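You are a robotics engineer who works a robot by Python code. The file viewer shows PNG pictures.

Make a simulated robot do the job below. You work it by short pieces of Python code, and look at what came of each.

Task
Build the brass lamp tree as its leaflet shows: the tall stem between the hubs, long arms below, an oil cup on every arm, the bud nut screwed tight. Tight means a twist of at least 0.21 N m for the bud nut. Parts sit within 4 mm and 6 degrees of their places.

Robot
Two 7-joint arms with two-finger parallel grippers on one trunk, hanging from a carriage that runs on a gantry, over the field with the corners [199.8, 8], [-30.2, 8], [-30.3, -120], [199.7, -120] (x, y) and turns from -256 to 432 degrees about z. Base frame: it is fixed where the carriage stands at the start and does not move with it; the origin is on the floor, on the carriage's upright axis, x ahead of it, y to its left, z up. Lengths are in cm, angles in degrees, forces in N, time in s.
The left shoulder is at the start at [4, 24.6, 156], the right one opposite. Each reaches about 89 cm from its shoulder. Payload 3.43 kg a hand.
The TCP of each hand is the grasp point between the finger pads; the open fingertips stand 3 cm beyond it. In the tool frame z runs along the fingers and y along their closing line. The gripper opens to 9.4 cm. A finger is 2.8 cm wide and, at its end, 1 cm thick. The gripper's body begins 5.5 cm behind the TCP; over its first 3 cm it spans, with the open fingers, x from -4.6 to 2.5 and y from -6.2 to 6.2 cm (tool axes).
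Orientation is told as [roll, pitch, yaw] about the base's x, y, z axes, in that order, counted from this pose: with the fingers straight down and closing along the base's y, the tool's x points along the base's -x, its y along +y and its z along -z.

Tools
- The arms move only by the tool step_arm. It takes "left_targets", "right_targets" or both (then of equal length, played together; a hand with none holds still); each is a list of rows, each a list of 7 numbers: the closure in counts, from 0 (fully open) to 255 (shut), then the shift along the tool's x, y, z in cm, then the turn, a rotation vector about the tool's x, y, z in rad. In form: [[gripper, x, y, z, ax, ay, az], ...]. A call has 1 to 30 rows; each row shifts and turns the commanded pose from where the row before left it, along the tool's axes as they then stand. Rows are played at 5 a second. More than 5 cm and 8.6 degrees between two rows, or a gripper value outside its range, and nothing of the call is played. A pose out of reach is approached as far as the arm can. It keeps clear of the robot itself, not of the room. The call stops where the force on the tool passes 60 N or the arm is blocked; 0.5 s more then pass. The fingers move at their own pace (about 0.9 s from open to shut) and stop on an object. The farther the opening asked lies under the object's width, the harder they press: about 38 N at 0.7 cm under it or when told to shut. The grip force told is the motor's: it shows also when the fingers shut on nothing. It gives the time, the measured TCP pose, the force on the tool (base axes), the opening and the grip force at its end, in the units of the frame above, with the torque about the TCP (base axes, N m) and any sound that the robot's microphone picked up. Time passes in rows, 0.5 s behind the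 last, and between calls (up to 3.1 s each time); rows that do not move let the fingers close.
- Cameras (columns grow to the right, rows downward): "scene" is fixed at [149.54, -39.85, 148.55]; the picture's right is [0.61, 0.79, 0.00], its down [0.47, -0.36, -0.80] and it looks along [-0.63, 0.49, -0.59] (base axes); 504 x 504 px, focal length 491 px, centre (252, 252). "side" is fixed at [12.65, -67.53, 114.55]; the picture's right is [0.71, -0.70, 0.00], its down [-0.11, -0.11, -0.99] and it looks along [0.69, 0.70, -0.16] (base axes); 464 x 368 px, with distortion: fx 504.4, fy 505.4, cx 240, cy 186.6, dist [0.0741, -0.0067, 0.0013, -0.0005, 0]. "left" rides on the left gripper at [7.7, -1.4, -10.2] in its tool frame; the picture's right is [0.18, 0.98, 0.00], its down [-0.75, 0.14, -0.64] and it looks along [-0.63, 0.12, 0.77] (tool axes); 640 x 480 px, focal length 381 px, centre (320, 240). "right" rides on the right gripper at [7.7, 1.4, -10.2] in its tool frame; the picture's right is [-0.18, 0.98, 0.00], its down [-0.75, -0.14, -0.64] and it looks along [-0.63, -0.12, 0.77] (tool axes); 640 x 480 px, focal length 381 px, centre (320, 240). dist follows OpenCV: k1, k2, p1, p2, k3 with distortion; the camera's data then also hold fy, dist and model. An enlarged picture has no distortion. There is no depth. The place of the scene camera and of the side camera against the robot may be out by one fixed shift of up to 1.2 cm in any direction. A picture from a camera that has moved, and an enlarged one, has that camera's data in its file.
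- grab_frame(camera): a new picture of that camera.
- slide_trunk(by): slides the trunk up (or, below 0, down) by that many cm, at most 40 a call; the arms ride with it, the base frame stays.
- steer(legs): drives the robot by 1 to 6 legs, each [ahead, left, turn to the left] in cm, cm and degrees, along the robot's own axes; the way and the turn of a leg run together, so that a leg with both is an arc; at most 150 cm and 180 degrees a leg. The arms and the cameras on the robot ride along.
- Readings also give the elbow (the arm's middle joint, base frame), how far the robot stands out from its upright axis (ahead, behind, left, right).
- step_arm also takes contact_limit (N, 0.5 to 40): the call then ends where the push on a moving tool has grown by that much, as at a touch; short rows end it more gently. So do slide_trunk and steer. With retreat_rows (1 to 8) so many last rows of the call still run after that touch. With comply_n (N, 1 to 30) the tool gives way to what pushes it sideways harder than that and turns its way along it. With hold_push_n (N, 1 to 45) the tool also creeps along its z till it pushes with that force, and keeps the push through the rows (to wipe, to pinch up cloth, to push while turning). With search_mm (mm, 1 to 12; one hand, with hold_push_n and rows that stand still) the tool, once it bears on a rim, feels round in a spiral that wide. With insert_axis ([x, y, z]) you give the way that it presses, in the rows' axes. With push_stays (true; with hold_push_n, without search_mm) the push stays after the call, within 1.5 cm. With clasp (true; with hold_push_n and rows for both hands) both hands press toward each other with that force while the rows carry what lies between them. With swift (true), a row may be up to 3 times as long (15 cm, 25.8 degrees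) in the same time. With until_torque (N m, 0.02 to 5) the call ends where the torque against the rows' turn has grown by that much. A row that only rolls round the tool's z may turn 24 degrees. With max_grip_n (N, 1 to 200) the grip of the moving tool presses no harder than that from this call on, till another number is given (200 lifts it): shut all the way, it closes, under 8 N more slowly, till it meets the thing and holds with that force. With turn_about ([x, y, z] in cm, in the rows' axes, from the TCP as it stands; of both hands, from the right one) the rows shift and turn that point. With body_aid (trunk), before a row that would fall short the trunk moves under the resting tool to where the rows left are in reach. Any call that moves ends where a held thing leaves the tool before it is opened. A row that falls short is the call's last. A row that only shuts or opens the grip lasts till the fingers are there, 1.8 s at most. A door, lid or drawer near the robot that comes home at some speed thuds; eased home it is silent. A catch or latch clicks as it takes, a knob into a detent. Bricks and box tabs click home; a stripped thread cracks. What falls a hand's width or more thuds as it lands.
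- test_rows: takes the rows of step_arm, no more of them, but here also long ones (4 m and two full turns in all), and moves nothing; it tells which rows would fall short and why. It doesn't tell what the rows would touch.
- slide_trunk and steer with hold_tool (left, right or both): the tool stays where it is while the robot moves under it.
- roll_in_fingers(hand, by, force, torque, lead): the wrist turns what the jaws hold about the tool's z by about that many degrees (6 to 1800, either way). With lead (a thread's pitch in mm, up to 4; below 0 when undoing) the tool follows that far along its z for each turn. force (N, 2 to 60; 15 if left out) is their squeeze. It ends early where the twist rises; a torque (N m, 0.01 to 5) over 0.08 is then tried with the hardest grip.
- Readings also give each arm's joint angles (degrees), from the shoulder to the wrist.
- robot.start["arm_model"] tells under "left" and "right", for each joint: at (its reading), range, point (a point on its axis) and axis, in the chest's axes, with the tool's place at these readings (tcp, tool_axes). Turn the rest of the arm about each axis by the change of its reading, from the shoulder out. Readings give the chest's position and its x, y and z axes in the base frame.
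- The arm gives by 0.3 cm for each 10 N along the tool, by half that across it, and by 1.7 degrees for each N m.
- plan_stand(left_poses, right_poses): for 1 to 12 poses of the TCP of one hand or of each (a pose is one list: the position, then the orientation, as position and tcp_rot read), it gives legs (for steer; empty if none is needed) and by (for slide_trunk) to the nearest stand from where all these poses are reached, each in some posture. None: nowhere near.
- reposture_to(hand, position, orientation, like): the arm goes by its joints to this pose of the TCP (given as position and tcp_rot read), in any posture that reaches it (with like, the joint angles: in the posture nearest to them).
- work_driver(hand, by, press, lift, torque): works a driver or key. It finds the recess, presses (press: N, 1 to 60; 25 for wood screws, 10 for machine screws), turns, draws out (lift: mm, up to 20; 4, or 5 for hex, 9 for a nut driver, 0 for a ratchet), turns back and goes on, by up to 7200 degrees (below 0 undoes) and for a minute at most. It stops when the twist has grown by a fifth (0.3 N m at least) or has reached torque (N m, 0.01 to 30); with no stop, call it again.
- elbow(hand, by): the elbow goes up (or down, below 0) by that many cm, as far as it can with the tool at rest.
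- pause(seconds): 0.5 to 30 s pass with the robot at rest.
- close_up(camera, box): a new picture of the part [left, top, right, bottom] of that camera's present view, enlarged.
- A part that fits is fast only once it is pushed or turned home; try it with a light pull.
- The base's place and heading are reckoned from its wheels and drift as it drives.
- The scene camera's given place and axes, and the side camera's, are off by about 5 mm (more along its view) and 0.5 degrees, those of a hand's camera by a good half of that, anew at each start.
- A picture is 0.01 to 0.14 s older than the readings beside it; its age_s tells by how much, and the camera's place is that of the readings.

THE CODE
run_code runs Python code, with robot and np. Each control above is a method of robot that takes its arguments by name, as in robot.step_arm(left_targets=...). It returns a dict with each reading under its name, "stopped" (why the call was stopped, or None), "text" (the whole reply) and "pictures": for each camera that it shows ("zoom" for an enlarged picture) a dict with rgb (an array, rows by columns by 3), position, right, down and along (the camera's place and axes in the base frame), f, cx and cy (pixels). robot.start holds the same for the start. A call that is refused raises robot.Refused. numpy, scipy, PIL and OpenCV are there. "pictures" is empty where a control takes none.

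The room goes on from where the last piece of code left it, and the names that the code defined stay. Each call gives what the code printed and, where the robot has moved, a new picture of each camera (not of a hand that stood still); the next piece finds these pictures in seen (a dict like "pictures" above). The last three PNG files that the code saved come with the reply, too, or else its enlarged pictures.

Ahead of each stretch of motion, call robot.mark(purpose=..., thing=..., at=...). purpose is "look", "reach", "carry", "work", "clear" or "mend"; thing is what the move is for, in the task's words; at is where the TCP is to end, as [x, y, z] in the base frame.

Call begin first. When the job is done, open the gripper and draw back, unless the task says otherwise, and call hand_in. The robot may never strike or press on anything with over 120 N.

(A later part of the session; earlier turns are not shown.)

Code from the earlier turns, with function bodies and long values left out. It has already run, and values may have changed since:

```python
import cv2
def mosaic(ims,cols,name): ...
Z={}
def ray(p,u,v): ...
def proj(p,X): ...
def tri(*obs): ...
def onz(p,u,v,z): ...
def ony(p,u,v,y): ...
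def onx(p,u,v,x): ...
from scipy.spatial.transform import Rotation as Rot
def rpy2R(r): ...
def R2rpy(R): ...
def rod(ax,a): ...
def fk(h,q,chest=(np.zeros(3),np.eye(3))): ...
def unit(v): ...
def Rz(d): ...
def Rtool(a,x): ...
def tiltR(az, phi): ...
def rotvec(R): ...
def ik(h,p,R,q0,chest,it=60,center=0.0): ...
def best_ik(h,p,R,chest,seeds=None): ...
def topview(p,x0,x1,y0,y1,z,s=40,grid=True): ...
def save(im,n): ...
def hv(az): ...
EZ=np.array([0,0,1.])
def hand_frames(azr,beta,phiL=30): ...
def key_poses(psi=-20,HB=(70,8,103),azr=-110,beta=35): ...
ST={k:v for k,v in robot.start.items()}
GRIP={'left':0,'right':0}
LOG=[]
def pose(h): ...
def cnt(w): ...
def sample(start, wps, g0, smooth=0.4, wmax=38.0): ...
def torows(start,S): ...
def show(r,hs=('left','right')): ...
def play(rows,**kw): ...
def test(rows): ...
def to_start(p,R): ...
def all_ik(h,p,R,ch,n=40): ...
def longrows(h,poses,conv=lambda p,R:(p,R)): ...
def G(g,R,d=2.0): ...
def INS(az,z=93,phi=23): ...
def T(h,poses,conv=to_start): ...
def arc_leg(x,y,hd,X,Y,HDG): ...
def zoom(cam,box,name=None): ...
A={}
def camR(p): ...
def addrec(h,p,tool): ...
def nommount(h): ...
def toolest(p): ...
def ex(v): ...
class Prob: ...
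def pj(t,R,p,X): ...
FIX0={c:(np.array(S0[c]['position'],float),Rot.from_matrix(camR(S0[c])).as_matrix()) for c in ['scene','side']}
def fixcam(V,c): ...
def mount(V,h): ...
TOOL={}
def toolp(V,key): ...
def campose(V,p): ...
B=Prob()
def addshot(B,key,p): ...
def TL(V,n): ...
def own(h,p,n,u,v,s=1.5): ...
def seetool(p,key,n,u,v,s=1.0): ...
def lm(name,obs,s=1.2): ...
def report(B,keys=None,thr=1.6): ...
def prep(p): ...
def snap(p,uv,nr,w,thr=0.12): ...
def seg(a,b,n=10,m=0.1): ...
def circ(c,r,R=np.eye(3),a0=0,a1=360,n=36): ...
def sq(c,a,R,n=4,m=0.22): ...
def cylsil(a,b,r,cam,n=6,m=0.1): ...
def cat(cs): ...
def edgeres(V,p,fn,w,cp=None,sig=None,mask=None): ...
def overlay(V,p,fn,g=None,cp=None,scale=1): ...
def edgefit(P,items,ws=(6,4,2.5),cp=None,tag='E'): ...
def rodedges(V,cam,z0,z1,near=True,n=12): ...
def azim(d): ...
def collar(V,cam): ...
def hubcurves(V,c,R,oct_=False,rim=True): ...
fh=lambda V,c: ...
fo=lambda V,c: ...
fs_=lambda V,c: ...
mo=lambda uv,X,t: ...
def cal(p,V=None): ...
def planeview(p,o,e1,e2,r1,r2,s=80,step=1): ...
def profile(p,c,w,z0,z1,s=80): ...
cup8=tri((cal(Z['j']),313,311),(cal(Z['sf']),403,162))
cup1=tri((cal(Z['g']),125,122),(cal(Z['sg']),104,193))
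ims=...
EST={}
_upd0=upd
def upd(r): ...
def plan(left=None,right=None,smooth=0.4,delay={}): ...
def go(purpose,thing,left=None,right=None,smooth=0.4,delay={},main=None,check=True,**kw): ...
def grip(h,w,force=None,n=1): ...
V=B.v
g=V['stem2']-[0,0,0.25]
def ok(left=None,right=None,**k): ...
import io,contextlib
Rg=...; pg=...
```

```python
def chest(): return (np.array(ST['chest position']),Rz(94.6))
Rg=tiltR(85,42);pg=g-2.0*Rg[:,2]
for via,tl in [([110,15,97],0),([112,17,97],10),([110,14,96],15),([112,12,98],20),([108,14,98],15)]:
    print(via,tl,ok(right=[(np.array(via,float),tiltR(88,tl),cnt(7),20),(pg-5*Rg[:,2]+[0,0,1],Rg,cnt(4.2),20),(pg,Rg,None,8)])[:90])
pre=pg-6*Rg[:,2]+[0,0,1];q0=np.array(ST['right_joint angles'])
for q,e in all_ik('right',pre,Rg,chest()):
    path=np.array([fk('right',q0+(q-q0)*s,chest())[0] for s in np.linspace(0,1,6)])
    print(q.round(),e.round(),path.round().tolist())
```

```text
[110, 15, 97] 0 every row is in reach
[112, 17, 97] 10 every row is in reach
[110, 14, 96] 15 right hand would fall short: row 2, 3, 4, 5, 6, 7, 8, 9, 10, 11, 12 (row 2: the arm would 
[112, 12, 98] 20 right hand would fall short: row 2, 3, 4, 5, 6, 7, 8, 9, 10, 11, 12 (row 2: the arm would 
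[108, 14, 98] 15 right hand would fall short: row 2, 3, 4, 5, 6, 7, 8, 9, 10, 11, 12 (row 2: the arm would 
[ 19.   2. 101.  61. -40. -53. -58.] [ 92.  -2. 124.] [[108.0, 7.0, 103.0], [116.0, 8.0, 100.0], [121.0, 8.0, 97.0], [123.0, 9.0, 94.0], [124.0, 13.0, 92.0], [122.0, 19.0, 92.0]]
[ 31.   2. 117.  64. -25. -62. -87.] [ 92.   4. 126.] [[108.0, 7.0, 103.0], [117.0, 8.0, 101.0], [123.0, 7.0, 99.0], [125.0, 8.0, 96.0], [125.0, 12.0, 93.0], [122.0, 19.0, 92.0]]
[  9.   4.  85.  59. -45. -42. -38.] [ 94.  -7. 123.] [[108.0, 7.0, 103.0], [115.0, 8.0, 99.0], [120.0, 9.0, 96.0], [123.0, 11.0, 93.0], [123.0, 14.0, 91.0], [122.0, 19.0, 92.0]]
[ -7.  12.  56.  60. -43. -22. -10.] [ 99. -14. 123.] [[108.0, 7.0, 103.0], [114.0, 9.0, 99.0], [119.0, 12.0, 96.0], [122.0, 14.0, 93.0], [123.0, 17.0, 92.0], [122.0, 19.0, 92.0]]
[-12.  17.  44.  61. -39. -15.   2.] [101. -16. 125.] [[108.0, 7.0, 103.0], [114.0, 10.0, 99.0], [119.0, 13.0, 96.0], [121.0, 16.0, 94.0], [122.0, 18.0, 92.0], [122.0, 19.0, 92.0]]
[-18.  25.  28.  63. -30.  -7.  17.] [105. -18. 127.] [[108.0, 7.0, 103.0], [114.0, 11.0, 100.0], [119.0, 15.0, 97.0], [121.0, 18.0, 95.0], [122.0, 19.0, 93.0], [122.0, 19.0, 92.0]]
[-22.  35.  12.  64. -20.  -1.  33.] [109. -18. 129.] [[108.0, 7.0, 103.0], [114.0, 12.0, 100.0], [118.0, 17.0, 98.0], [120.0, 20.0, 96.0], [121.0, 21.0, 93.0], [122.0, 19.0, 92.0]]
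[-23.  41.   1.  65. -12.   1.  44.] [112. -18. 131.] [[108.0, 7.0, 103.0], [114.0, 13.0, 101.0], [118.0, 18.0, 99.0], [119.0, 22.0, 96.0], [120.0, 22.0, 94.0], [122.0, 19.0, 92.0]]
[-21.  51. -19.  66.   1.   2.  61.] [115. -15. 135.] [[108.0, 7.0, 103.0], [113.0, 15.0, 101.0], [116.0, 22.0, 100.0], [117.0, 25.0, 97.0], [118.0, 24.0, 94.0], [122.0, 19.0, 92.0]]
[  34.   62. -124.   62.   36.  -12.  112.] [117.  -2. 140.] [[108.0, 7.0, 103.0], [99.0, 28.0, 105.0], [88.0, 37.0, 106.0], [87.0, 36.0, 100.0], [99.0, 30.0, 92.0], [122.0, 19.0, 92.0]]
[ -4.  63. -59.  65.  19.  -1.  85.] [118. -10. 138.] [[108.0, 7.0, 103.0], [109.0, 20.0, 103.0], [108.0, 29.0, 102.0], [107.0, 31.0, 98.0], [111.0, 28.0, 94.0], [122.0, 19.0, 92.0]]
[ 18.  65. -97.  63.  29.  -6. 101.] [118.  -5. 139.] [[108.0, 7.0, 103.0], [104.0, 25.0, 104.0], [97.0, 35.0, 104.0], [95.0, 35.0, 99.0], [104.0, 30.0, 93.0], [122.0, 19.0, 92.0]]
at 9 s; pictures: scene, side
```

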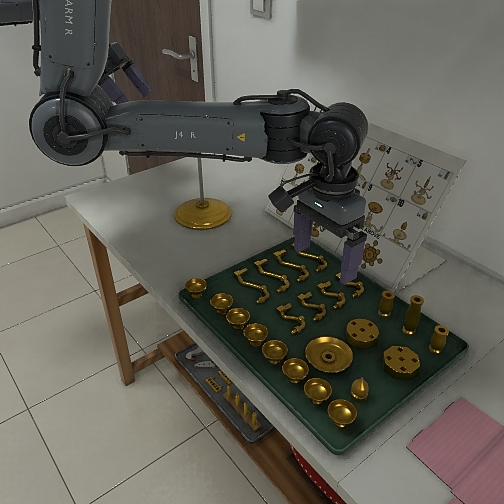

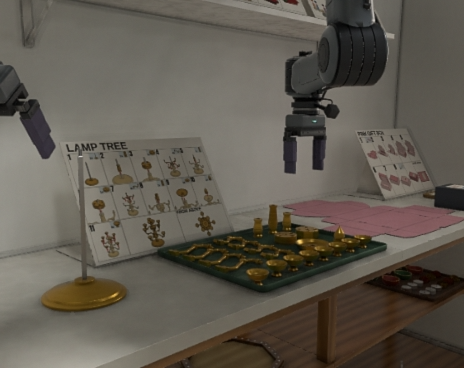

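```python
r=go('reach','short stem',right=[(np.array([112,17,97.]),tiltR(88,10),cnt(4.2),20),(pg-5*Rg[:,2]+[0,0,1],Rg,None,20),(pg,Rg,None,7)])
def shot(h,boxes):
    ps=[zoom(h,b) for b in boxes]
    if h in('left','right'):
        key='%s%d'%(h[0].upper(),len(LOG))
        for p in ps: p['key']=key
        TOOL[key]=toolest(ps[0])
    return ps
def boxat(cam,X,zf=6):
    p=dict(seen[cam]) if cam in FIX0 else robot.grab_frame(camera=cam)['pictures'][cam]
    if cam in FIX0:
        t,R=fixcam(B.v,cam);d=(np.array(X)-t)@R;x,y=d[:2]/d[2]
        if cam=='side': r2=x*x+y*y;k=1+0.0741*r2-0.0067*r2*r2;x*=k;y*=k
        u,v=p['cx']+p['f']*x,p['cy']+p['f']*y
    else: u,v=proj(p,X)
    H,W=p['rgb'].shape[:2];w,hh=W/zf,H/zf
    u=np.clip(u,w/2,W-w/2);v=np.clip(v,hh/2,H-hh/2)
    return [u-w/2,v-hh/2,u+w/2,v+hh/2]
def look(cam,X,zf=6): return shot(cam,[boxat(cam,X,zf)])[0]
```

```text
14 rows: every row is in reach
t 13.7 stopped: None chest [64.98, -18.49, 156.01]
right [122.29, 22.85, 86.71] [0.1, -42.3, 85.0] F [0.4, -2.1, 5.0] T [0.14, 0.04, 0.02] w 4.25 0.0 q [7.2, 18.9, 60.9, 30.5, -36.9, -17.1, -30.6] el [102.35, -6.12, 125.34]
  > right joints allow a turn about the tool's z of: [320.0, -310.0]
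 err right [-0.1  -0.14  0.28] [0.31 0.05 0.07]
at 14 s; pictures: scene, right, side
```

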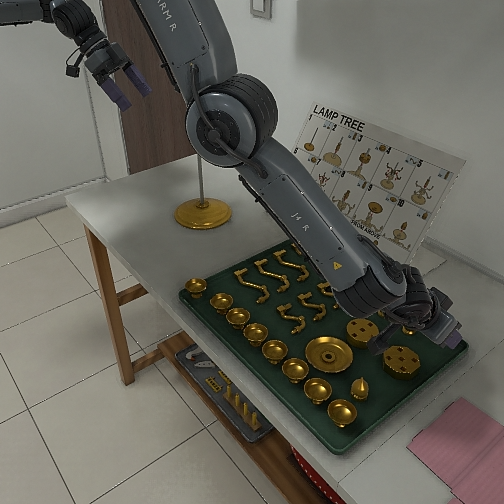

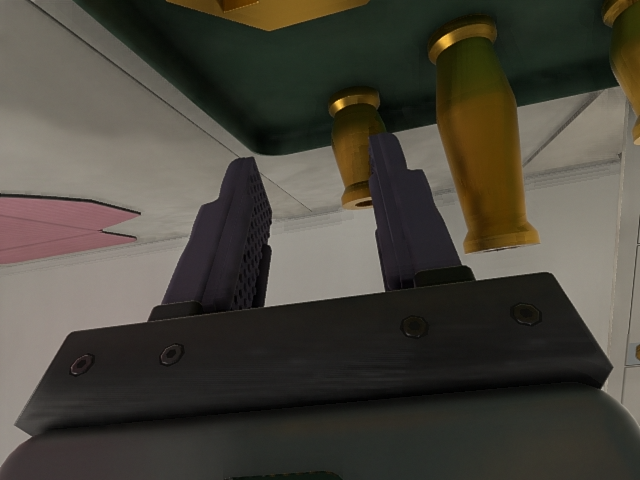

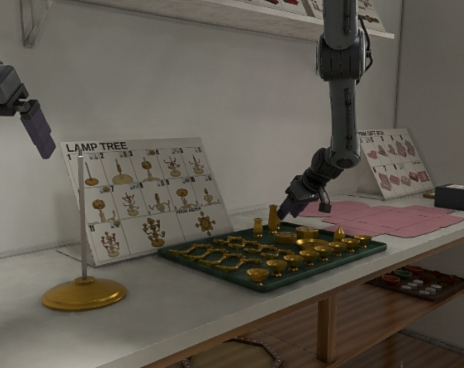

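```python
ps=shot('right',[[200,60,460,255],[400,0,640,270]])
d1=look('side',V['stem2'],6);s1=look('scene',V['stem2'],5)
mosaic([ps[0]['rgb'],ps[1]['rgb'],d1['rgb'],s1['rgb']],2,'a.png')
p=seen['right'];print(p['position'],p['along'],p['age_s'])
for k in['stem2','tall','stem1']: print(k,proj(p,V[k]),proj(p,[*V[k][:2],80.2]))
print(onz(p,355,105,80.5),onz(p,462,45,80.5),onz(p,357,203,85.2))
print(robot.pause(seconds=0.5)['text'] if False else '')
```

```text
[119.86  10.44  89.04] [ 0.2   0.97 -0.14] 0.026
stem2 [319.75 192.79] [304.32  72.5 ]
tall [502.26 247.18] [460.61  33.83]
stem1 [684.33 127.1 ] [645.75 -12.05]
[120.89  27.35  80.5 ] [116.47  24.58  80.5 ] [121.41  27.06  85.2 ]
at 14 s; pictures: a.png
```

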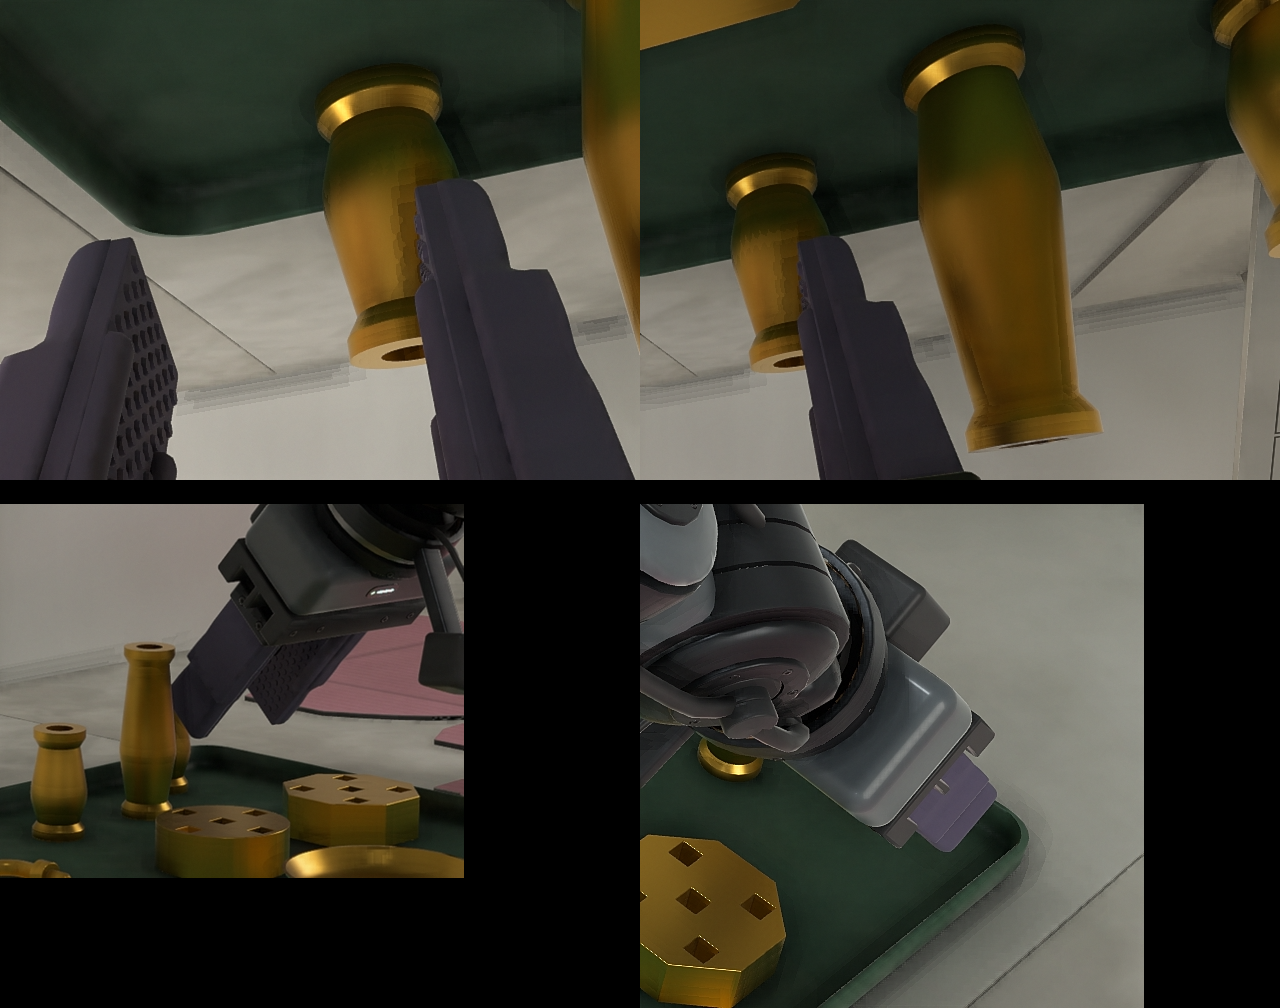

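```python
p0,Rc=EST['right']
Rg=tiltR(88,42);g=V['stem1']-[0,0,0.25];pg=g-2.0*Rg[:,2]
up=p0-8*Rc[:,2]+[0,0,1]
r=go('mend','short stem',right=[(p0-1.5*Rc[:,2],None,None,3),(up,None,None,10)])
r=go('reach','short stem',right=[(pg-7*Rg[:,2]+[0,0,1.5],Rg,None,14),(pg-4*Rg[:,2],Rg,None,8)])
```

```text
9 rows: every row is in reach
t 15.9 stopped: None chest [64.96, -18.48, 156.04]
right [121.71, 17.65, 93.57] [-0.1, -42.0, 85.2] F [0.0, -0.1, 0.6] T [-0.02, 0.0, -0.03] w 4.25 0.1 q [-3.5, 6.2, 67.4, 65.3, -48.2, -31.2, -16.7] el [95.56, -12.83, 122.62]
  > right joints allow a turn about the tool's z of: [350.0, -250.0]
 err right [-0.12  0.16 -0.06] [-0.31 -0.12  0.07]
9 rows: every row is in reach
t 18.0 stopped: None chest [64.95, -18.48, 156.02]
right [110.47, 20.47, 89.32] [-0.1, -41.9, 88.0] F [0.2, 0.8, 0.0] T [0.0, 0.02, -0.03] w 4.25 0.0 q [-3.4, -5.2, 59.3, 69.1, -37.5, -28.3, -24.2] el [88.88, -13.0, 121.97]
  > right joints allow a turn about the tool's z of: [330.0, -290.0]
 err right [ 0.11  0.13 -0.09] [-0.1  -0.07 -0.07]
at 18 s; pictures: scene, right, side
```

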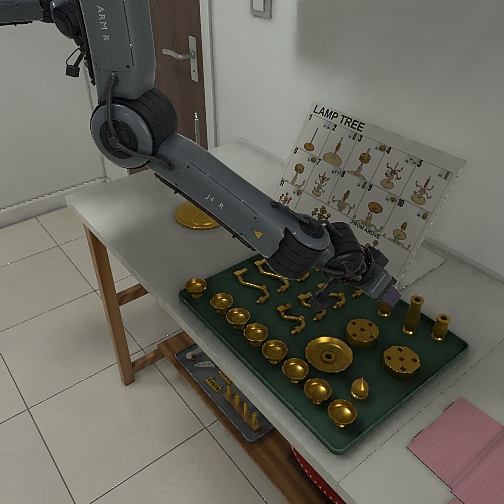

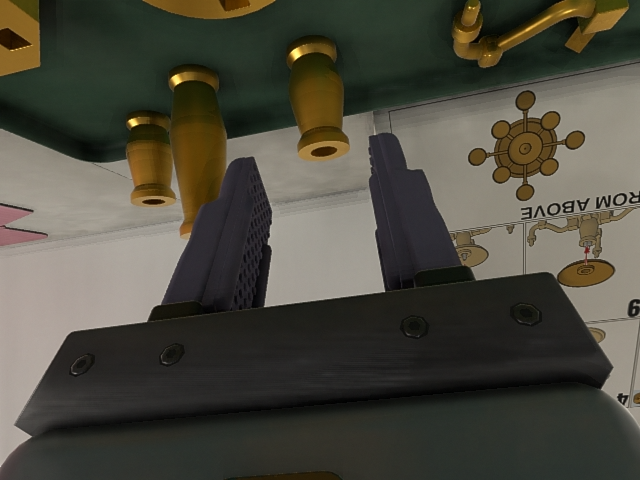

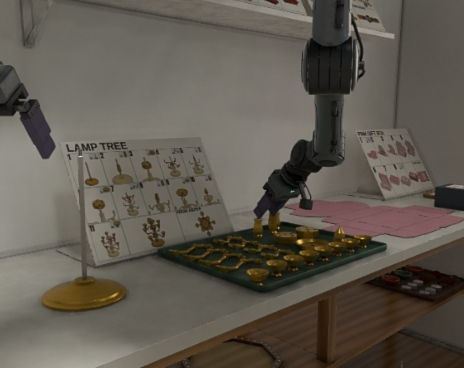

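```python
def regshot(p):
    if p['key'] not in B.v: B.add(p['key'],np.zeros(6),[.05,.05,.05,.08,.08,.08])
pa,pb,pc=shot('right',[[240,30,413,170],[100,100,247,215],[430,0,640,100]]);regshot(pa)
s1=look('scene',[121,27,83],6)
B.add('stem2b',[120.9,27.1,85.19]);B.res.append(('s2z',lambda V:(V['stem2b'][2:]-V['stem2'][2:])/0.01))
mosaic([overlay(B.v,pa,fs_),pb['rgb'],s1['rgb']],3,'a.png')
```

```text
at 18 s; pictures: a.png
```

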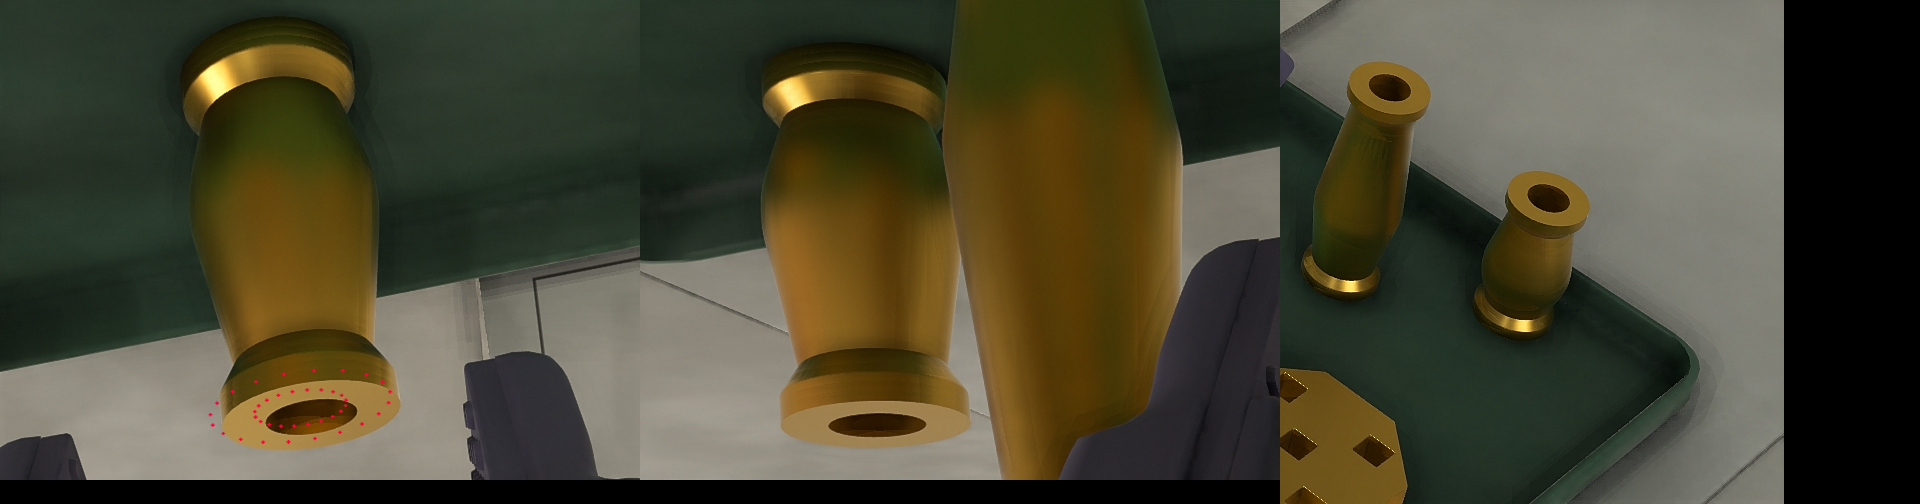

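```python
B.pr[pa['key']]=(np.zeros(6),np.array([.08,.08,.08,.1,.1,.1]))
lm('stem1',[(pa,311,415)],3);lm('stem2b',[(pb,237,425),(s1,268,198)],2);B.solve()
its=[(pa,lambda V,c:[circ(V['stem1'],r,n=24) for r in V['stemd']]),(pb,lambda V,c:[circ(V['stem2b'],r,n=24) for r in V['stemd']]),(s1,lambda V,c:[circ(V[k],r,n=24) for k in('stem2b','tall') for r in V['stemd']])]
edgefit(B,its,tag='E1');report(B,['scene','side','left','right','R0','L0',pa['key'],'rod','tip','hub','stem1','tall','stem2b'])
V=B.v;EST['right']=toolp(V,pa['key'])
g=V['stem1']-[0,0,0.25];pg=g-2.0*Rg[:,2]
r=go('reach','short stem',right=[(pg,Rg,None,6)])
```

```text
edges n/rms px: [(48, 0.3), (48, 0.33), (96, 0.23)]
cost 128.7122169985159
scene [ 0.61 -0.77 -0.07 -0.08  0.32  0.23] [0.09 0.12 0.13 0.05 0.06 0.04]
side [ 0.67  0.09 -0.4   0.35  0.02 -0.43] [0.11 0.17 0.12 0.06 0.07 0.04]
left [ 0.01 -0.27 -0.1  -0.14  0.31  0.38] [0.03 0.01 0.06 0.08 0.07 0.06]
right [ 0.13  0.03 -0.1  -0.41  0.11  0.2 ] [0.03 0.01 0.06 0.07 0.07 0.06]
R0 [-0.03  0.02  0.01  0.01 -0.05  0.04] [0.04 0.04 0.04 0.07 0.06 0.06]
L0 [0.   0.02 0.01 0.05 0.01 0.05] [0.05 0.05 0.04 0.06 0.06 0.07]
R4 [ 0.07 -0.09 -0.05  0.02 -0.02 -0.02] [0.05 0.06 0.05 0.09 0.07 0.09]
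rod [ 56.34  17.11 -20.07] [0.05 0.05 0.32]
tip [ 56.34  17.11 107.14] [0.05 0.05 0.06]
hub [111.94  15.87  82.25  -0.15] [0.05 0.05 0.07 0.2 ]
stem1 [110.45  24.38  85.28] [0.05 0.06 0.07]
tall [116.45  24.37  88.27] [0.05 0.06 0.07]
stem2b [120.87  27.25  85.26] [0.06 0.06 0.07]
  ! own right ('tc', -1, -1) [0.27 1.79]
  ! own right ('tc', -1, 1) [-0.19 -2.58]
  ! own left ('tc', -1, -1) [-0.29 -1.9 ]
  ! tool side L0 ('b2', 1, -1) [-0.73 -2.03]
  ! hc left [-1.69 -0.53]
  ! h-y left [-0.67 -1.87]
  ! dish scene [-1.68  0.81]
6 rows: every row is in reach
t 19.7 stopped: None chest [64.96, -18.48, 156.02]
right [110.23, 23.03, 86.68] [-0.1, -41.9, 88.0] F [0.3, -0.8, 0.0] T [0.01, 0.01, -0.01] w 4.25 0.0 q [0.6, -1.4, 57.0, 58.3, -33.0, -24.0, -27.8] el [90.57, -10.19, 122.33]
  > right joints allow a turn about the tool's z of: [320.0, -290.0]
 err right [-0.17 -0.01  0.17] [-0.1  -0.07 -0.07]
at 20 s; pictures: scene, right, side
```

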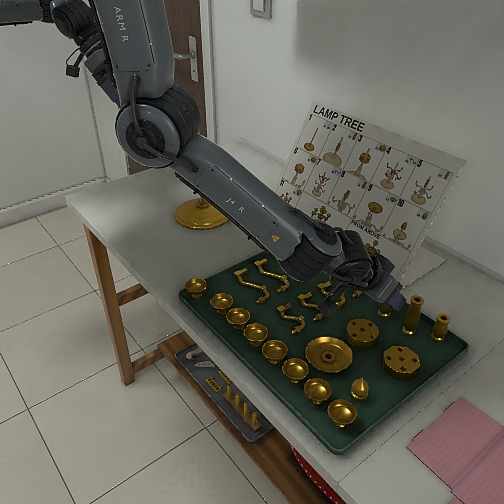

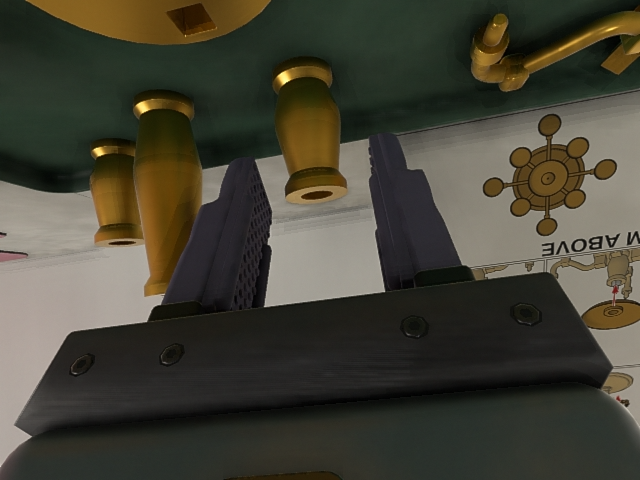

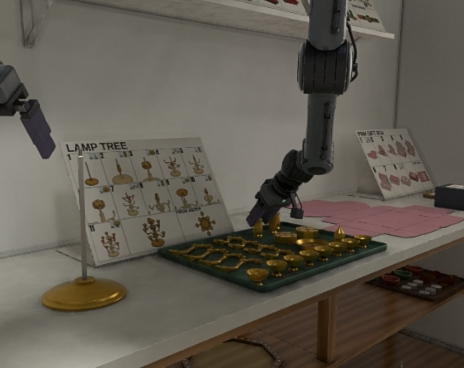

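```python
CMD={'right':(EST['right'][0]-[-0.09,0.07,0.05],Rg.copy()),'left':(EST['left'][0]-[-0.01,-0.11,0.11],tiltR(34.6,38))}
def play(rows,free=True,**kw):
    n=len(next(iter(rows.values())));parts=(n+29)//30;m=int(np.ceil(n/parts))
    for i in range(0,n,m):
        r=upd(robot.step_arm(**{h+'_targets':v[i:i+m] for h,v in rows.items()},**kw))
        LOG.append({k:v for k,v in r.items() if k!='pictures'})
        for h in rows:
            GRIP[h]=rows[h][i:i+m][-1][0];p,R=CMD[h]
            for w in rows[h][i:i+m]: p=p+R@np.array(w[1:4]);R=R@Rot.from_rotvec(w[4:]).as_matrix()
            CMD[h]=(p,R)
            if r['stopped'] or np.linalg.norm(p-EST[h][0])>0.6: CMD[h]=EST[h];print('CMD reset',h,EST[h][0]-p)
        if r['stopped']: break
    show(r,list(rows))
    for h in rows: print(' est-cmd',h,EST[h][0]-CMD[h][0],np.degrees(rotvec(EST[h][1]@CMD[h][1].T)))
    return r
def plan(left=None,right=None,smooth=0.4,delay={},rel=False):
    rows={};S={}
    for h,w in (('left',left),('right',right)):
        if w:
            st=EST[h] if rel else CMD[h];S[h]=[(st[0],st[1],GRIP[h])]*delay.get(h,0)+sample(st,w,GRIP[h],smooth);rows[h]=torows(st,S[h])
    n=max(len(r) for r in rows.values())
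    for h in rows:
        while len(rows[h])<n: rows[h].append([rows[h][-1][0],0,0,0,0,0,0]);S[h].append(S[h][-1])
    return rows,S
def go(purpose,thing,left=None,right=None,smooth=0.4,delay={},main=None,check=True,rel=False,**kw):
    rows,S=plan(left,right,smooth,delay,rel)
    if check:
        t=test(rows)
        if 'every row' not in t['text']: raise RuntimeError('short')
    h=main or ('right' if right else 'left')
    robot.mark(purpose=purpose,thing=thing,at=[round(float(x),2) for x in S[h][-1][0]])
    return play(rows,**kw)
pa,=shot('right',[[240,50,440,215]]);regshot(pa);B.pr[pa['key']]=(np.zeros(6),np.array([.08,.08,.08,.1,.1,.1]))
u,v=proj(pa,ray(seen['right'],316,195)[0]+14*ray(seen['right'],316,195)[1]);lm('stem1',[(pa,u,v)],5);B.solve()
its=[(pa,lambda V,c:[circ(V['stem1'],r,n=24) for r in V['stemd']])]
edgefit(B,its,tag='E2');report(B,['right',pa['key'],'stem1'],9)
V=B.v;t,R=toolp(V,pa['key']);print('collar top in tool',R.T@(V['stem1']-t))
save(overlay(V,*its[0]),'a.png')
```

```text
edges n/rms px: [(48, 0.35)]
cost 133.65052620862318
right [ 0.13  0.03 -0.1  -0.41  0.11  0.18] [0.03 0.01 0.06 0.07 0.07 0.06]
R5 [ 0.02  0.   -0.06 -0.01 -0.03 -0.  ] [0.04 0.06 0.04 0.09 0.09 0.1 ]
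stem1 [110.44  24.37  85.31] [0.04 0.06 0.06]
collar top in tool [-0.11 -0.01  1.83]
at 20 s; pictures: a.png
```

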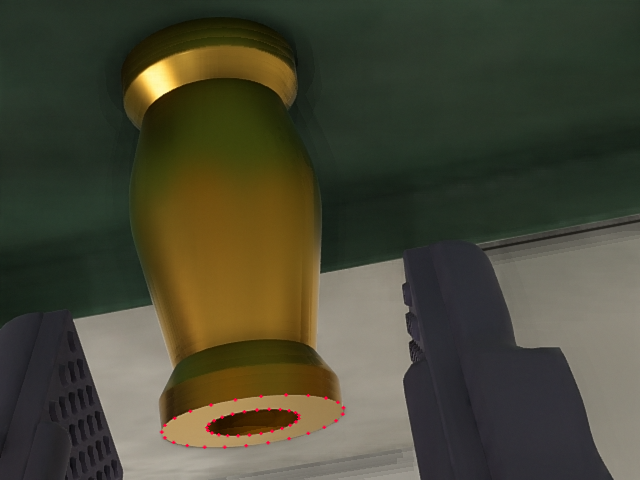

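```python
print(pa['position'],seen['right']['position'],toolp(V,pa['key'])[0],TOOL[pa['key']][0],EST['right'][0],CMD['right'][0])
rr=robot.close_up(camera='right',box=[0,0,320,240]);print(rr.keys());print(rr['text'])
rr=robot.grab_frame(camera='right');print(rr.keys());print(rr['text'])
```

```text
[108.51  10.61  89.08] [108.51  10.61  89.08] [110.38  23.07  86.6 ] [110.36  23.07  86.66] [110.23  23.03  86.68] [110.32  22.96  86.63]
dict_keys(['stopped', 'text', '2.00 times; it has an f, cx and cy of its own', 'pictures'])
2.00 times; it has an f, cx and cy of its own
dict_keys(['stopped', 'text', 'taken', 'pictures'])
taken
at 20 s; pictures: 145_zoom.png
```

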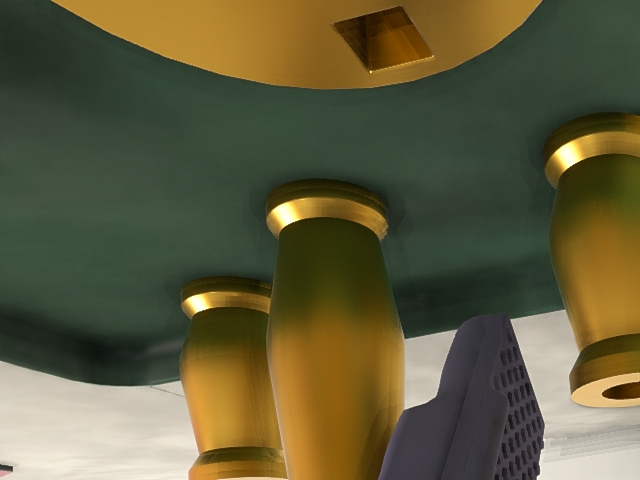

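```python
_upd1=upd
def upd(r):
    r=dict(r);r['pictures']={h:robot.grab_frame(camera=h)['pictures'][h] for h in('left','right')}
    old={h:ST.get(h+'_position') for h in('left','right')}
    for h in('left','right'):
        if old[h] is not None and np.linalg.norm(np.array(r[h+'_position'])-old[h])<1e-6: r['pictures'].pop(h)
    return _upd1(r)
robot.mark(purpose='reach',thing='short stem',at=[round(float(x),2) for x in pg])
r=grip('right',None,15)
pb,=shot('right',[[240,50,440,215]]);save(pb['rgb'],'a.png')
```

```text
t 21.1 stopped: None chest [64.95, -18.48, 156.02]
right [110.21, 23.04, 86.66] [0.0, -41.9, 88.0] F [0.0, -0.5, 1.4] T [0.02, 0.03, 0.03] w 2.48 14.8 q [0.6, -1.3, 56.9, 58.2, -33.0, -23.9, -27.8] el [90.57, -10.19, 122.33]
  > right joints allow a turn about the tool's z of: [320.0, -290.0]
 est-cmd right [-0.02  0.11  0.01] [-0.1   0.02  0.05]
at 21 s; pictures: scene, right, side, a.png
```

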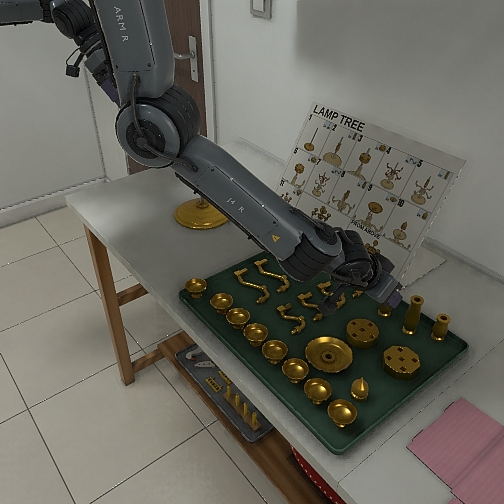

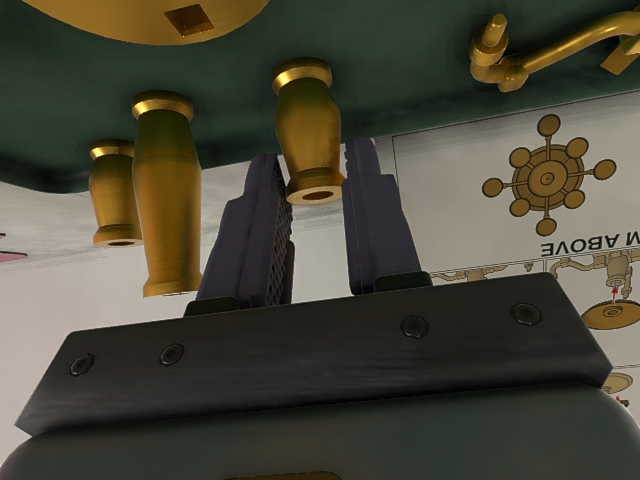

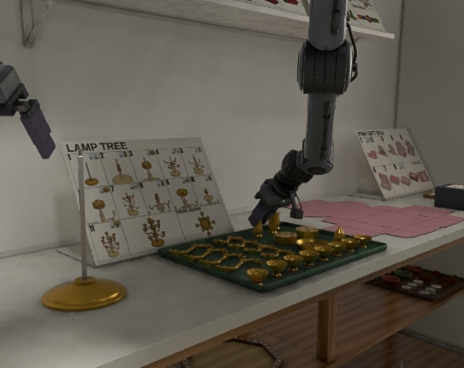

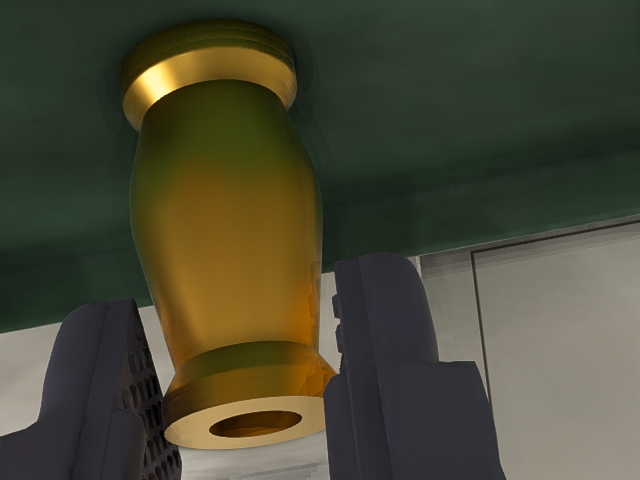

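```python
V=B.v
tin=np.array([-0.11,0,1.83])   # stem top centre in the tool
def tp(X,R,off): return np.array(X,float)-R@off
Rh=tiltR(115,42);rodxy=V['rod'][:2]
p0,Rc=CMD['right']
wps=[(p0+[0,0,5],None,None,10),(tp([74,18,113.5],tiltR(108,42),tin),tiltR(108,42),None,22),(tp([*rodxy,113.3],Rh,tin),Rh,None,16)]
r=go('carry','short stem',right=wps,smooth=0.6)
```

```text
21 rows: every row is in reach
t 26.8 stopped: None chest [64.86, -18.36, 156.13]
right [56.91, 16.04, 114.64] [0.1, -41.9, 114.7] F [0.4, 0.5, -1.1] T [0.02, -0.03, -0.02] w 2.5 14.1 q [-17.6, -7.5, -51.2, 114.1, 56.2, -49.4, -39.4] el [82.96, -21.18, 123.69]
  > right joints allow a turn about the tool's z of: [0.0, -360.0]
 est-cmd right [0.01 0.15 0.05] [-0.13  0.05 -0.26]
at 27 s; pictures: scene, right, side
```

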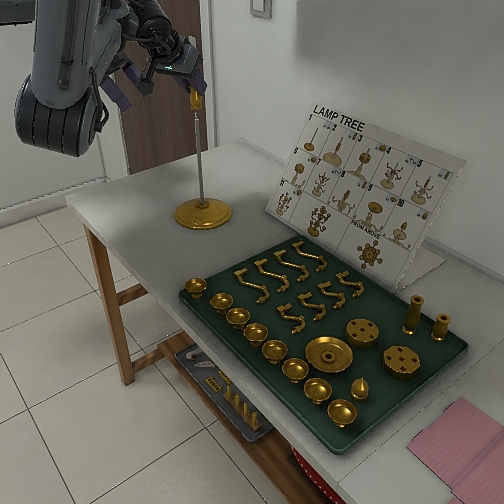

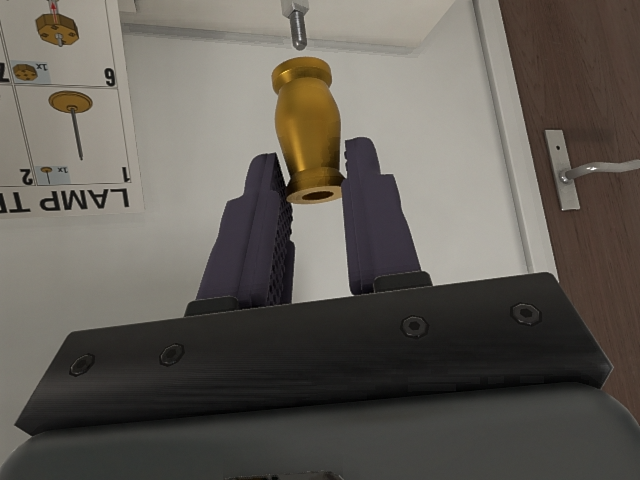

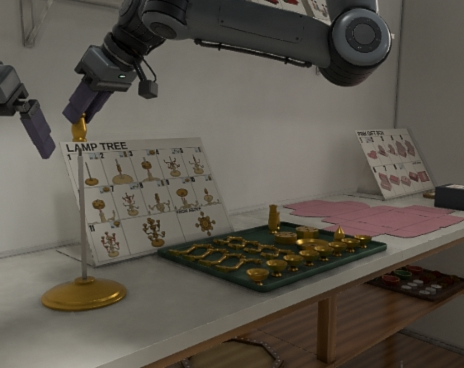

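```python
def revsil(c,ax,prof,cam,n=4,m=0.2,dr=0):
    ax=unit(ax);d=cam-c;sc_=d@ax;d=d-ax*sc_;D=np.linalg.norm(d);e=d/D;f=np.cross(ax,e);out=[]
    for (s0,r0),(s1,r1) in prof:
        sl=(r1-r0)/(s1-s0);ct=np.clip((r0-sl*(s0-sc_))/D,-0.99,0.99);st=np.sqrt(1-ct*ct)
        for k in(1,-1): out.append(seg(c+s0*ax+(r0+dr)*(ct*e+k*st*f),c+s1*ax+(r1+dr)*(ct*e+k*st*f),n,m))
    return out
def tiltm(t): return ex([t[0],t[1],0])
SPROF={5:[((0,1.2),(0.4,1.2)),((0.9,0.97),(1.9,1.27)),((2.2,1.27),(3.9,1.0))],8:[((0,1.2),(0.4,1.2)),((0.9,0.97),(3.0,1.29)),((3.3,1.29),(6.5,1.0))]}
def stemfn(k,H,top=False,nseg=3):
    def f(V,cam):
        c=V[k][:3];R=tiltm(V[k][3:5]);a=azim(cam-HOV)
        cs=revsil(c,R[:,2],SPROF[H][:nseg],cam,5,0.15,V[k+'dr'][0])+[circ(c,1.2,R,a-60,a+60,10)]
        if top: cs+=[circ(c+H*R[:,2],0.61,R,n=16),circ(c+H*R[:,2],1.2,R,a-40,a+40,8)]
        return cs
    return f
def thread(V,c): return cylsil([*V['rod'][:2],106.0],[*V['rod'][:2],106.9],V['thr'][0],c,5)
HOV=np.array([*rodxy,108.3])
pr_,=shot('right',[[160,0,440,210]]);pr2,=shot('right',[[240,0,360,90]]);regshot(pr_);B.pr[pr_['key']]=(np.zeros(6),np.array([.06,.06,.06,.1,.1,.1]))
pl_=zoom('left',[210,195,343,295]);pl_['key']='L0'
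ps_=look('scene',HOV);pd_=look('side',HOV)
B.add('sA',[*HOV,0,0],[1,1,1,5,5]);B.add('sAdr',[0],0.05)
its=[(pr_,stemfn('sA',5,True)),(pl_,stemfn('sA',5,False,2)),(ps_,stemfn('sA',5,False,2)),(pd_,stemfn('sA',5,False,2)),(pr2,lambda V,c:thread(V,c)),(pl_,lambda V,c:rodedges(V,c,103.5,105.3,True,6))]
mosaic([overlay(B.v,*it) for it in its[:5]],3,'a.png')
```

```text
at 27 s; pictures: a.png
```

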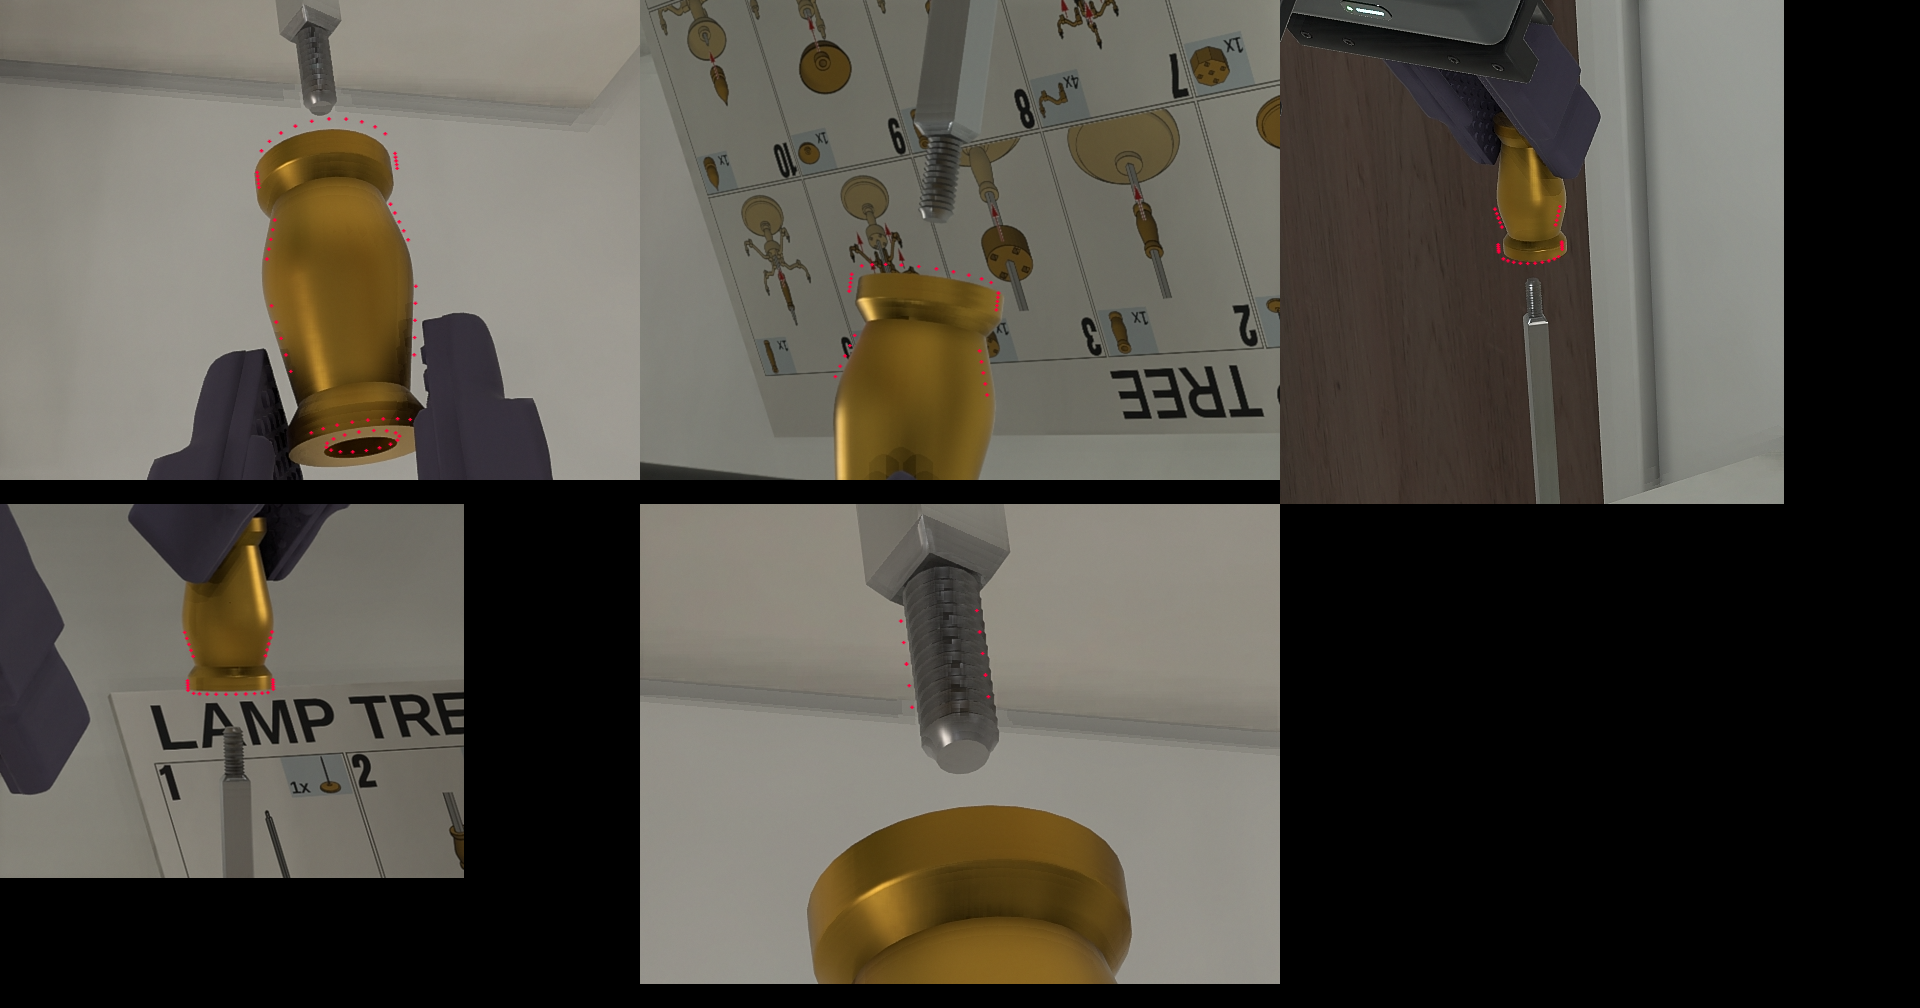

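```python
B.res=[(n,g) for n,g in B.res if not n.startswith('tip ') or n=='tip on rod']
lm('tip',[(pr2,322,252),(A['l1'],310,298),(Z['i'],217,77),(Z['sb'],207,49)],2.5)
for n,u,v in [(('b2',1,1),26,36),(('b1',1,1),69,43),(('b1',1,-1),174,61),(('b2',1,-1),217,68)]: seetool(ps_,pr_['key'],n,u,v)
B.v['sA'][:3]+=[0.08,0.12,0.12]
B.solve()
edgefit(B,its,ws=(9,6,4,2.5),tag='E3');report(B,['scene','side','left','right','L0',pr_['key'],'rod','tip','sA','sAdr','thr'],2.5)
V=B.v;print('offset',V['sA'][:2]-V['rod'][:2],'tool',toolp(V,pr_['key'])[0],'cmd',CMD['right'][0])
mosaic([overlay(B.v,*it) for it in its[:5]],3,'a.png')
```

```text
edges n/rms px: [(57, 0.75), (30, 1.47), (30, 0.93), (30, 1.01), (10, 0.17), (16, 0.64)]
cost 242.00188200858085
scene [ 0.6  -0.92  0.02 -0.07  0.37  0.23] [0.08 0.1  0.1  0.04 0.05 0.04]
side [ 0.58 -0.02 -0.39  0.38  0.02 -0.44] [0.09 0.16 0.11 0.05 0.07 0.03]
left [ 0.05 -0.26 -0.16 -0.16  0.29  0.4 ] [0.02 0.01 0.05 0.07 0.07 0.06]
right [ 0.17  0.04 -0.16 -0.46  0.11  0.23] [0.02 0.01 0.05 0.07 0.07 0.05]
L0 [-0.03  0.01  0.    0.06 -0.    0.08] [0.04 0.04 0.04 0.06 0.06 0.07]
R7 [0.02 0.01 0.03 0.01 0.07 0.  ] [0.04 0.04 0.03 0.08 0.08 0.09]
rod [ 56.31  17.11 -19.99] [0.04 0.04 0.29]
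tip [ 56.32  17.11 107.25] [0.04 0.04 0.05]
sA [ 56.39  17.27 108.4    0.19  -0.12] [0.04 0.04 0.05 0.22 0.16]
sAdr [0.01] [0.]
thr [0.29] [0.]
  ! own right ('tc', -1, 1) [-0.09 -2.88]
offset [0.07 0.16] tool [ 56.93  16.08 114.66] cmd [ 56.89  15.92 114.59]
at 27 s; pictures: a.png
```

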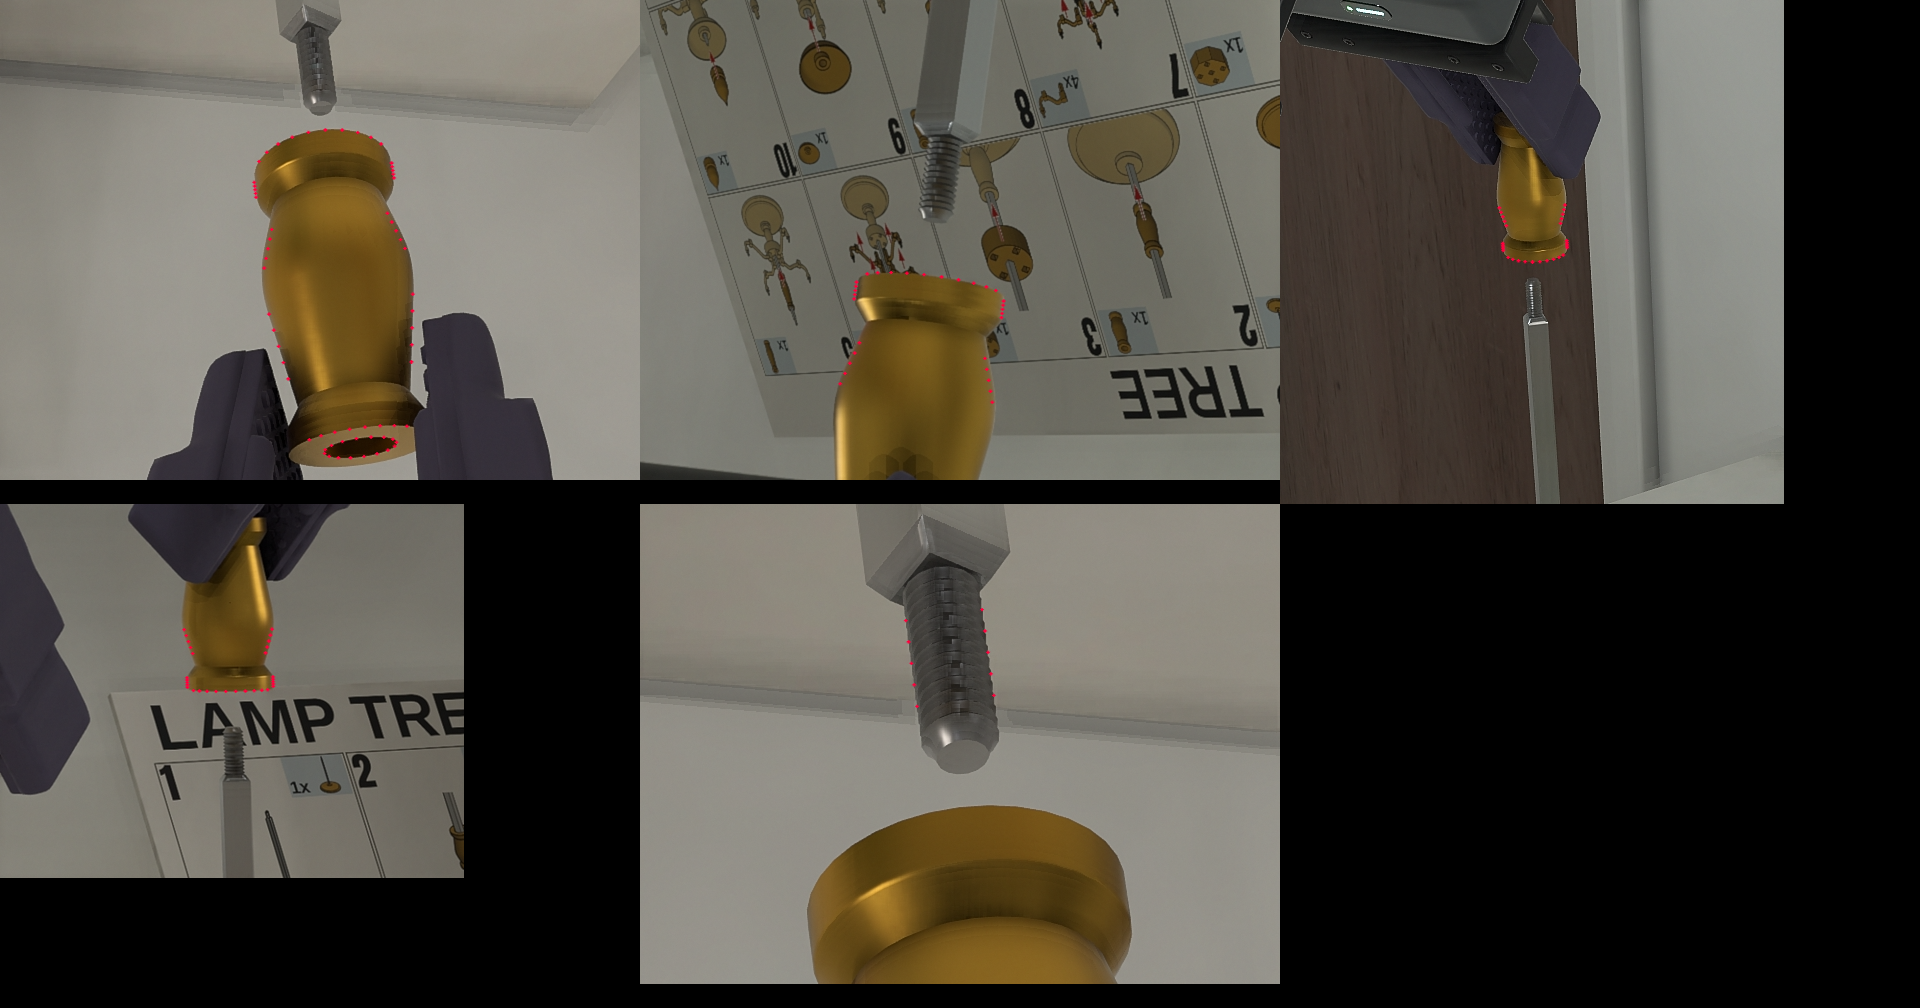

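```python
CMD['right']=(CMD['right'][0]+[0.03,0.12,0.03],CMD['right'][1])
p0,Rc=CMD['right'];d=np.array([-0.07,-0.16,0])
r=go('carry','short stem',right=[(p0+d+[0,0,-0.8],None,None,3),(p0+d+[0,0,-25.7],None,None,6)],contact_limit=4)
```

```text
25 rows: every row is in reach
CMD reset right [-0.14  0.1   0.44]
t 37.8 stopped: stopped in row 25 (right hand): the force on the tool changed by as much as was asked; the commanded pose now lies on the row's line, as far along as the tool got chest [64.87, -18.35, 156.13]
right [56.71, 15.9, 89.36] [0.1, -41.9, 114.7] F [2.6, -1.4, -0.2] T [-0.03, -0.01, -0.01] w 2.5 14.1 q [-11.4, -7.7, -38.0, 66.8, 21.8, -18.0, -3.4] el [82.97, -17.15, 122.82]
  > right joints allow a turn about the tool's z of: [0.0, -310.0]
  > stopped in row 25 (right hand): the force on the tool changed by as much as was asked; the commanded pose now lies on the row's line, as far along as the tool got
 est-cmd right [0. 0. 0.] [0. 0. 0.]
at 38 s; pictures: scene, right, side
```

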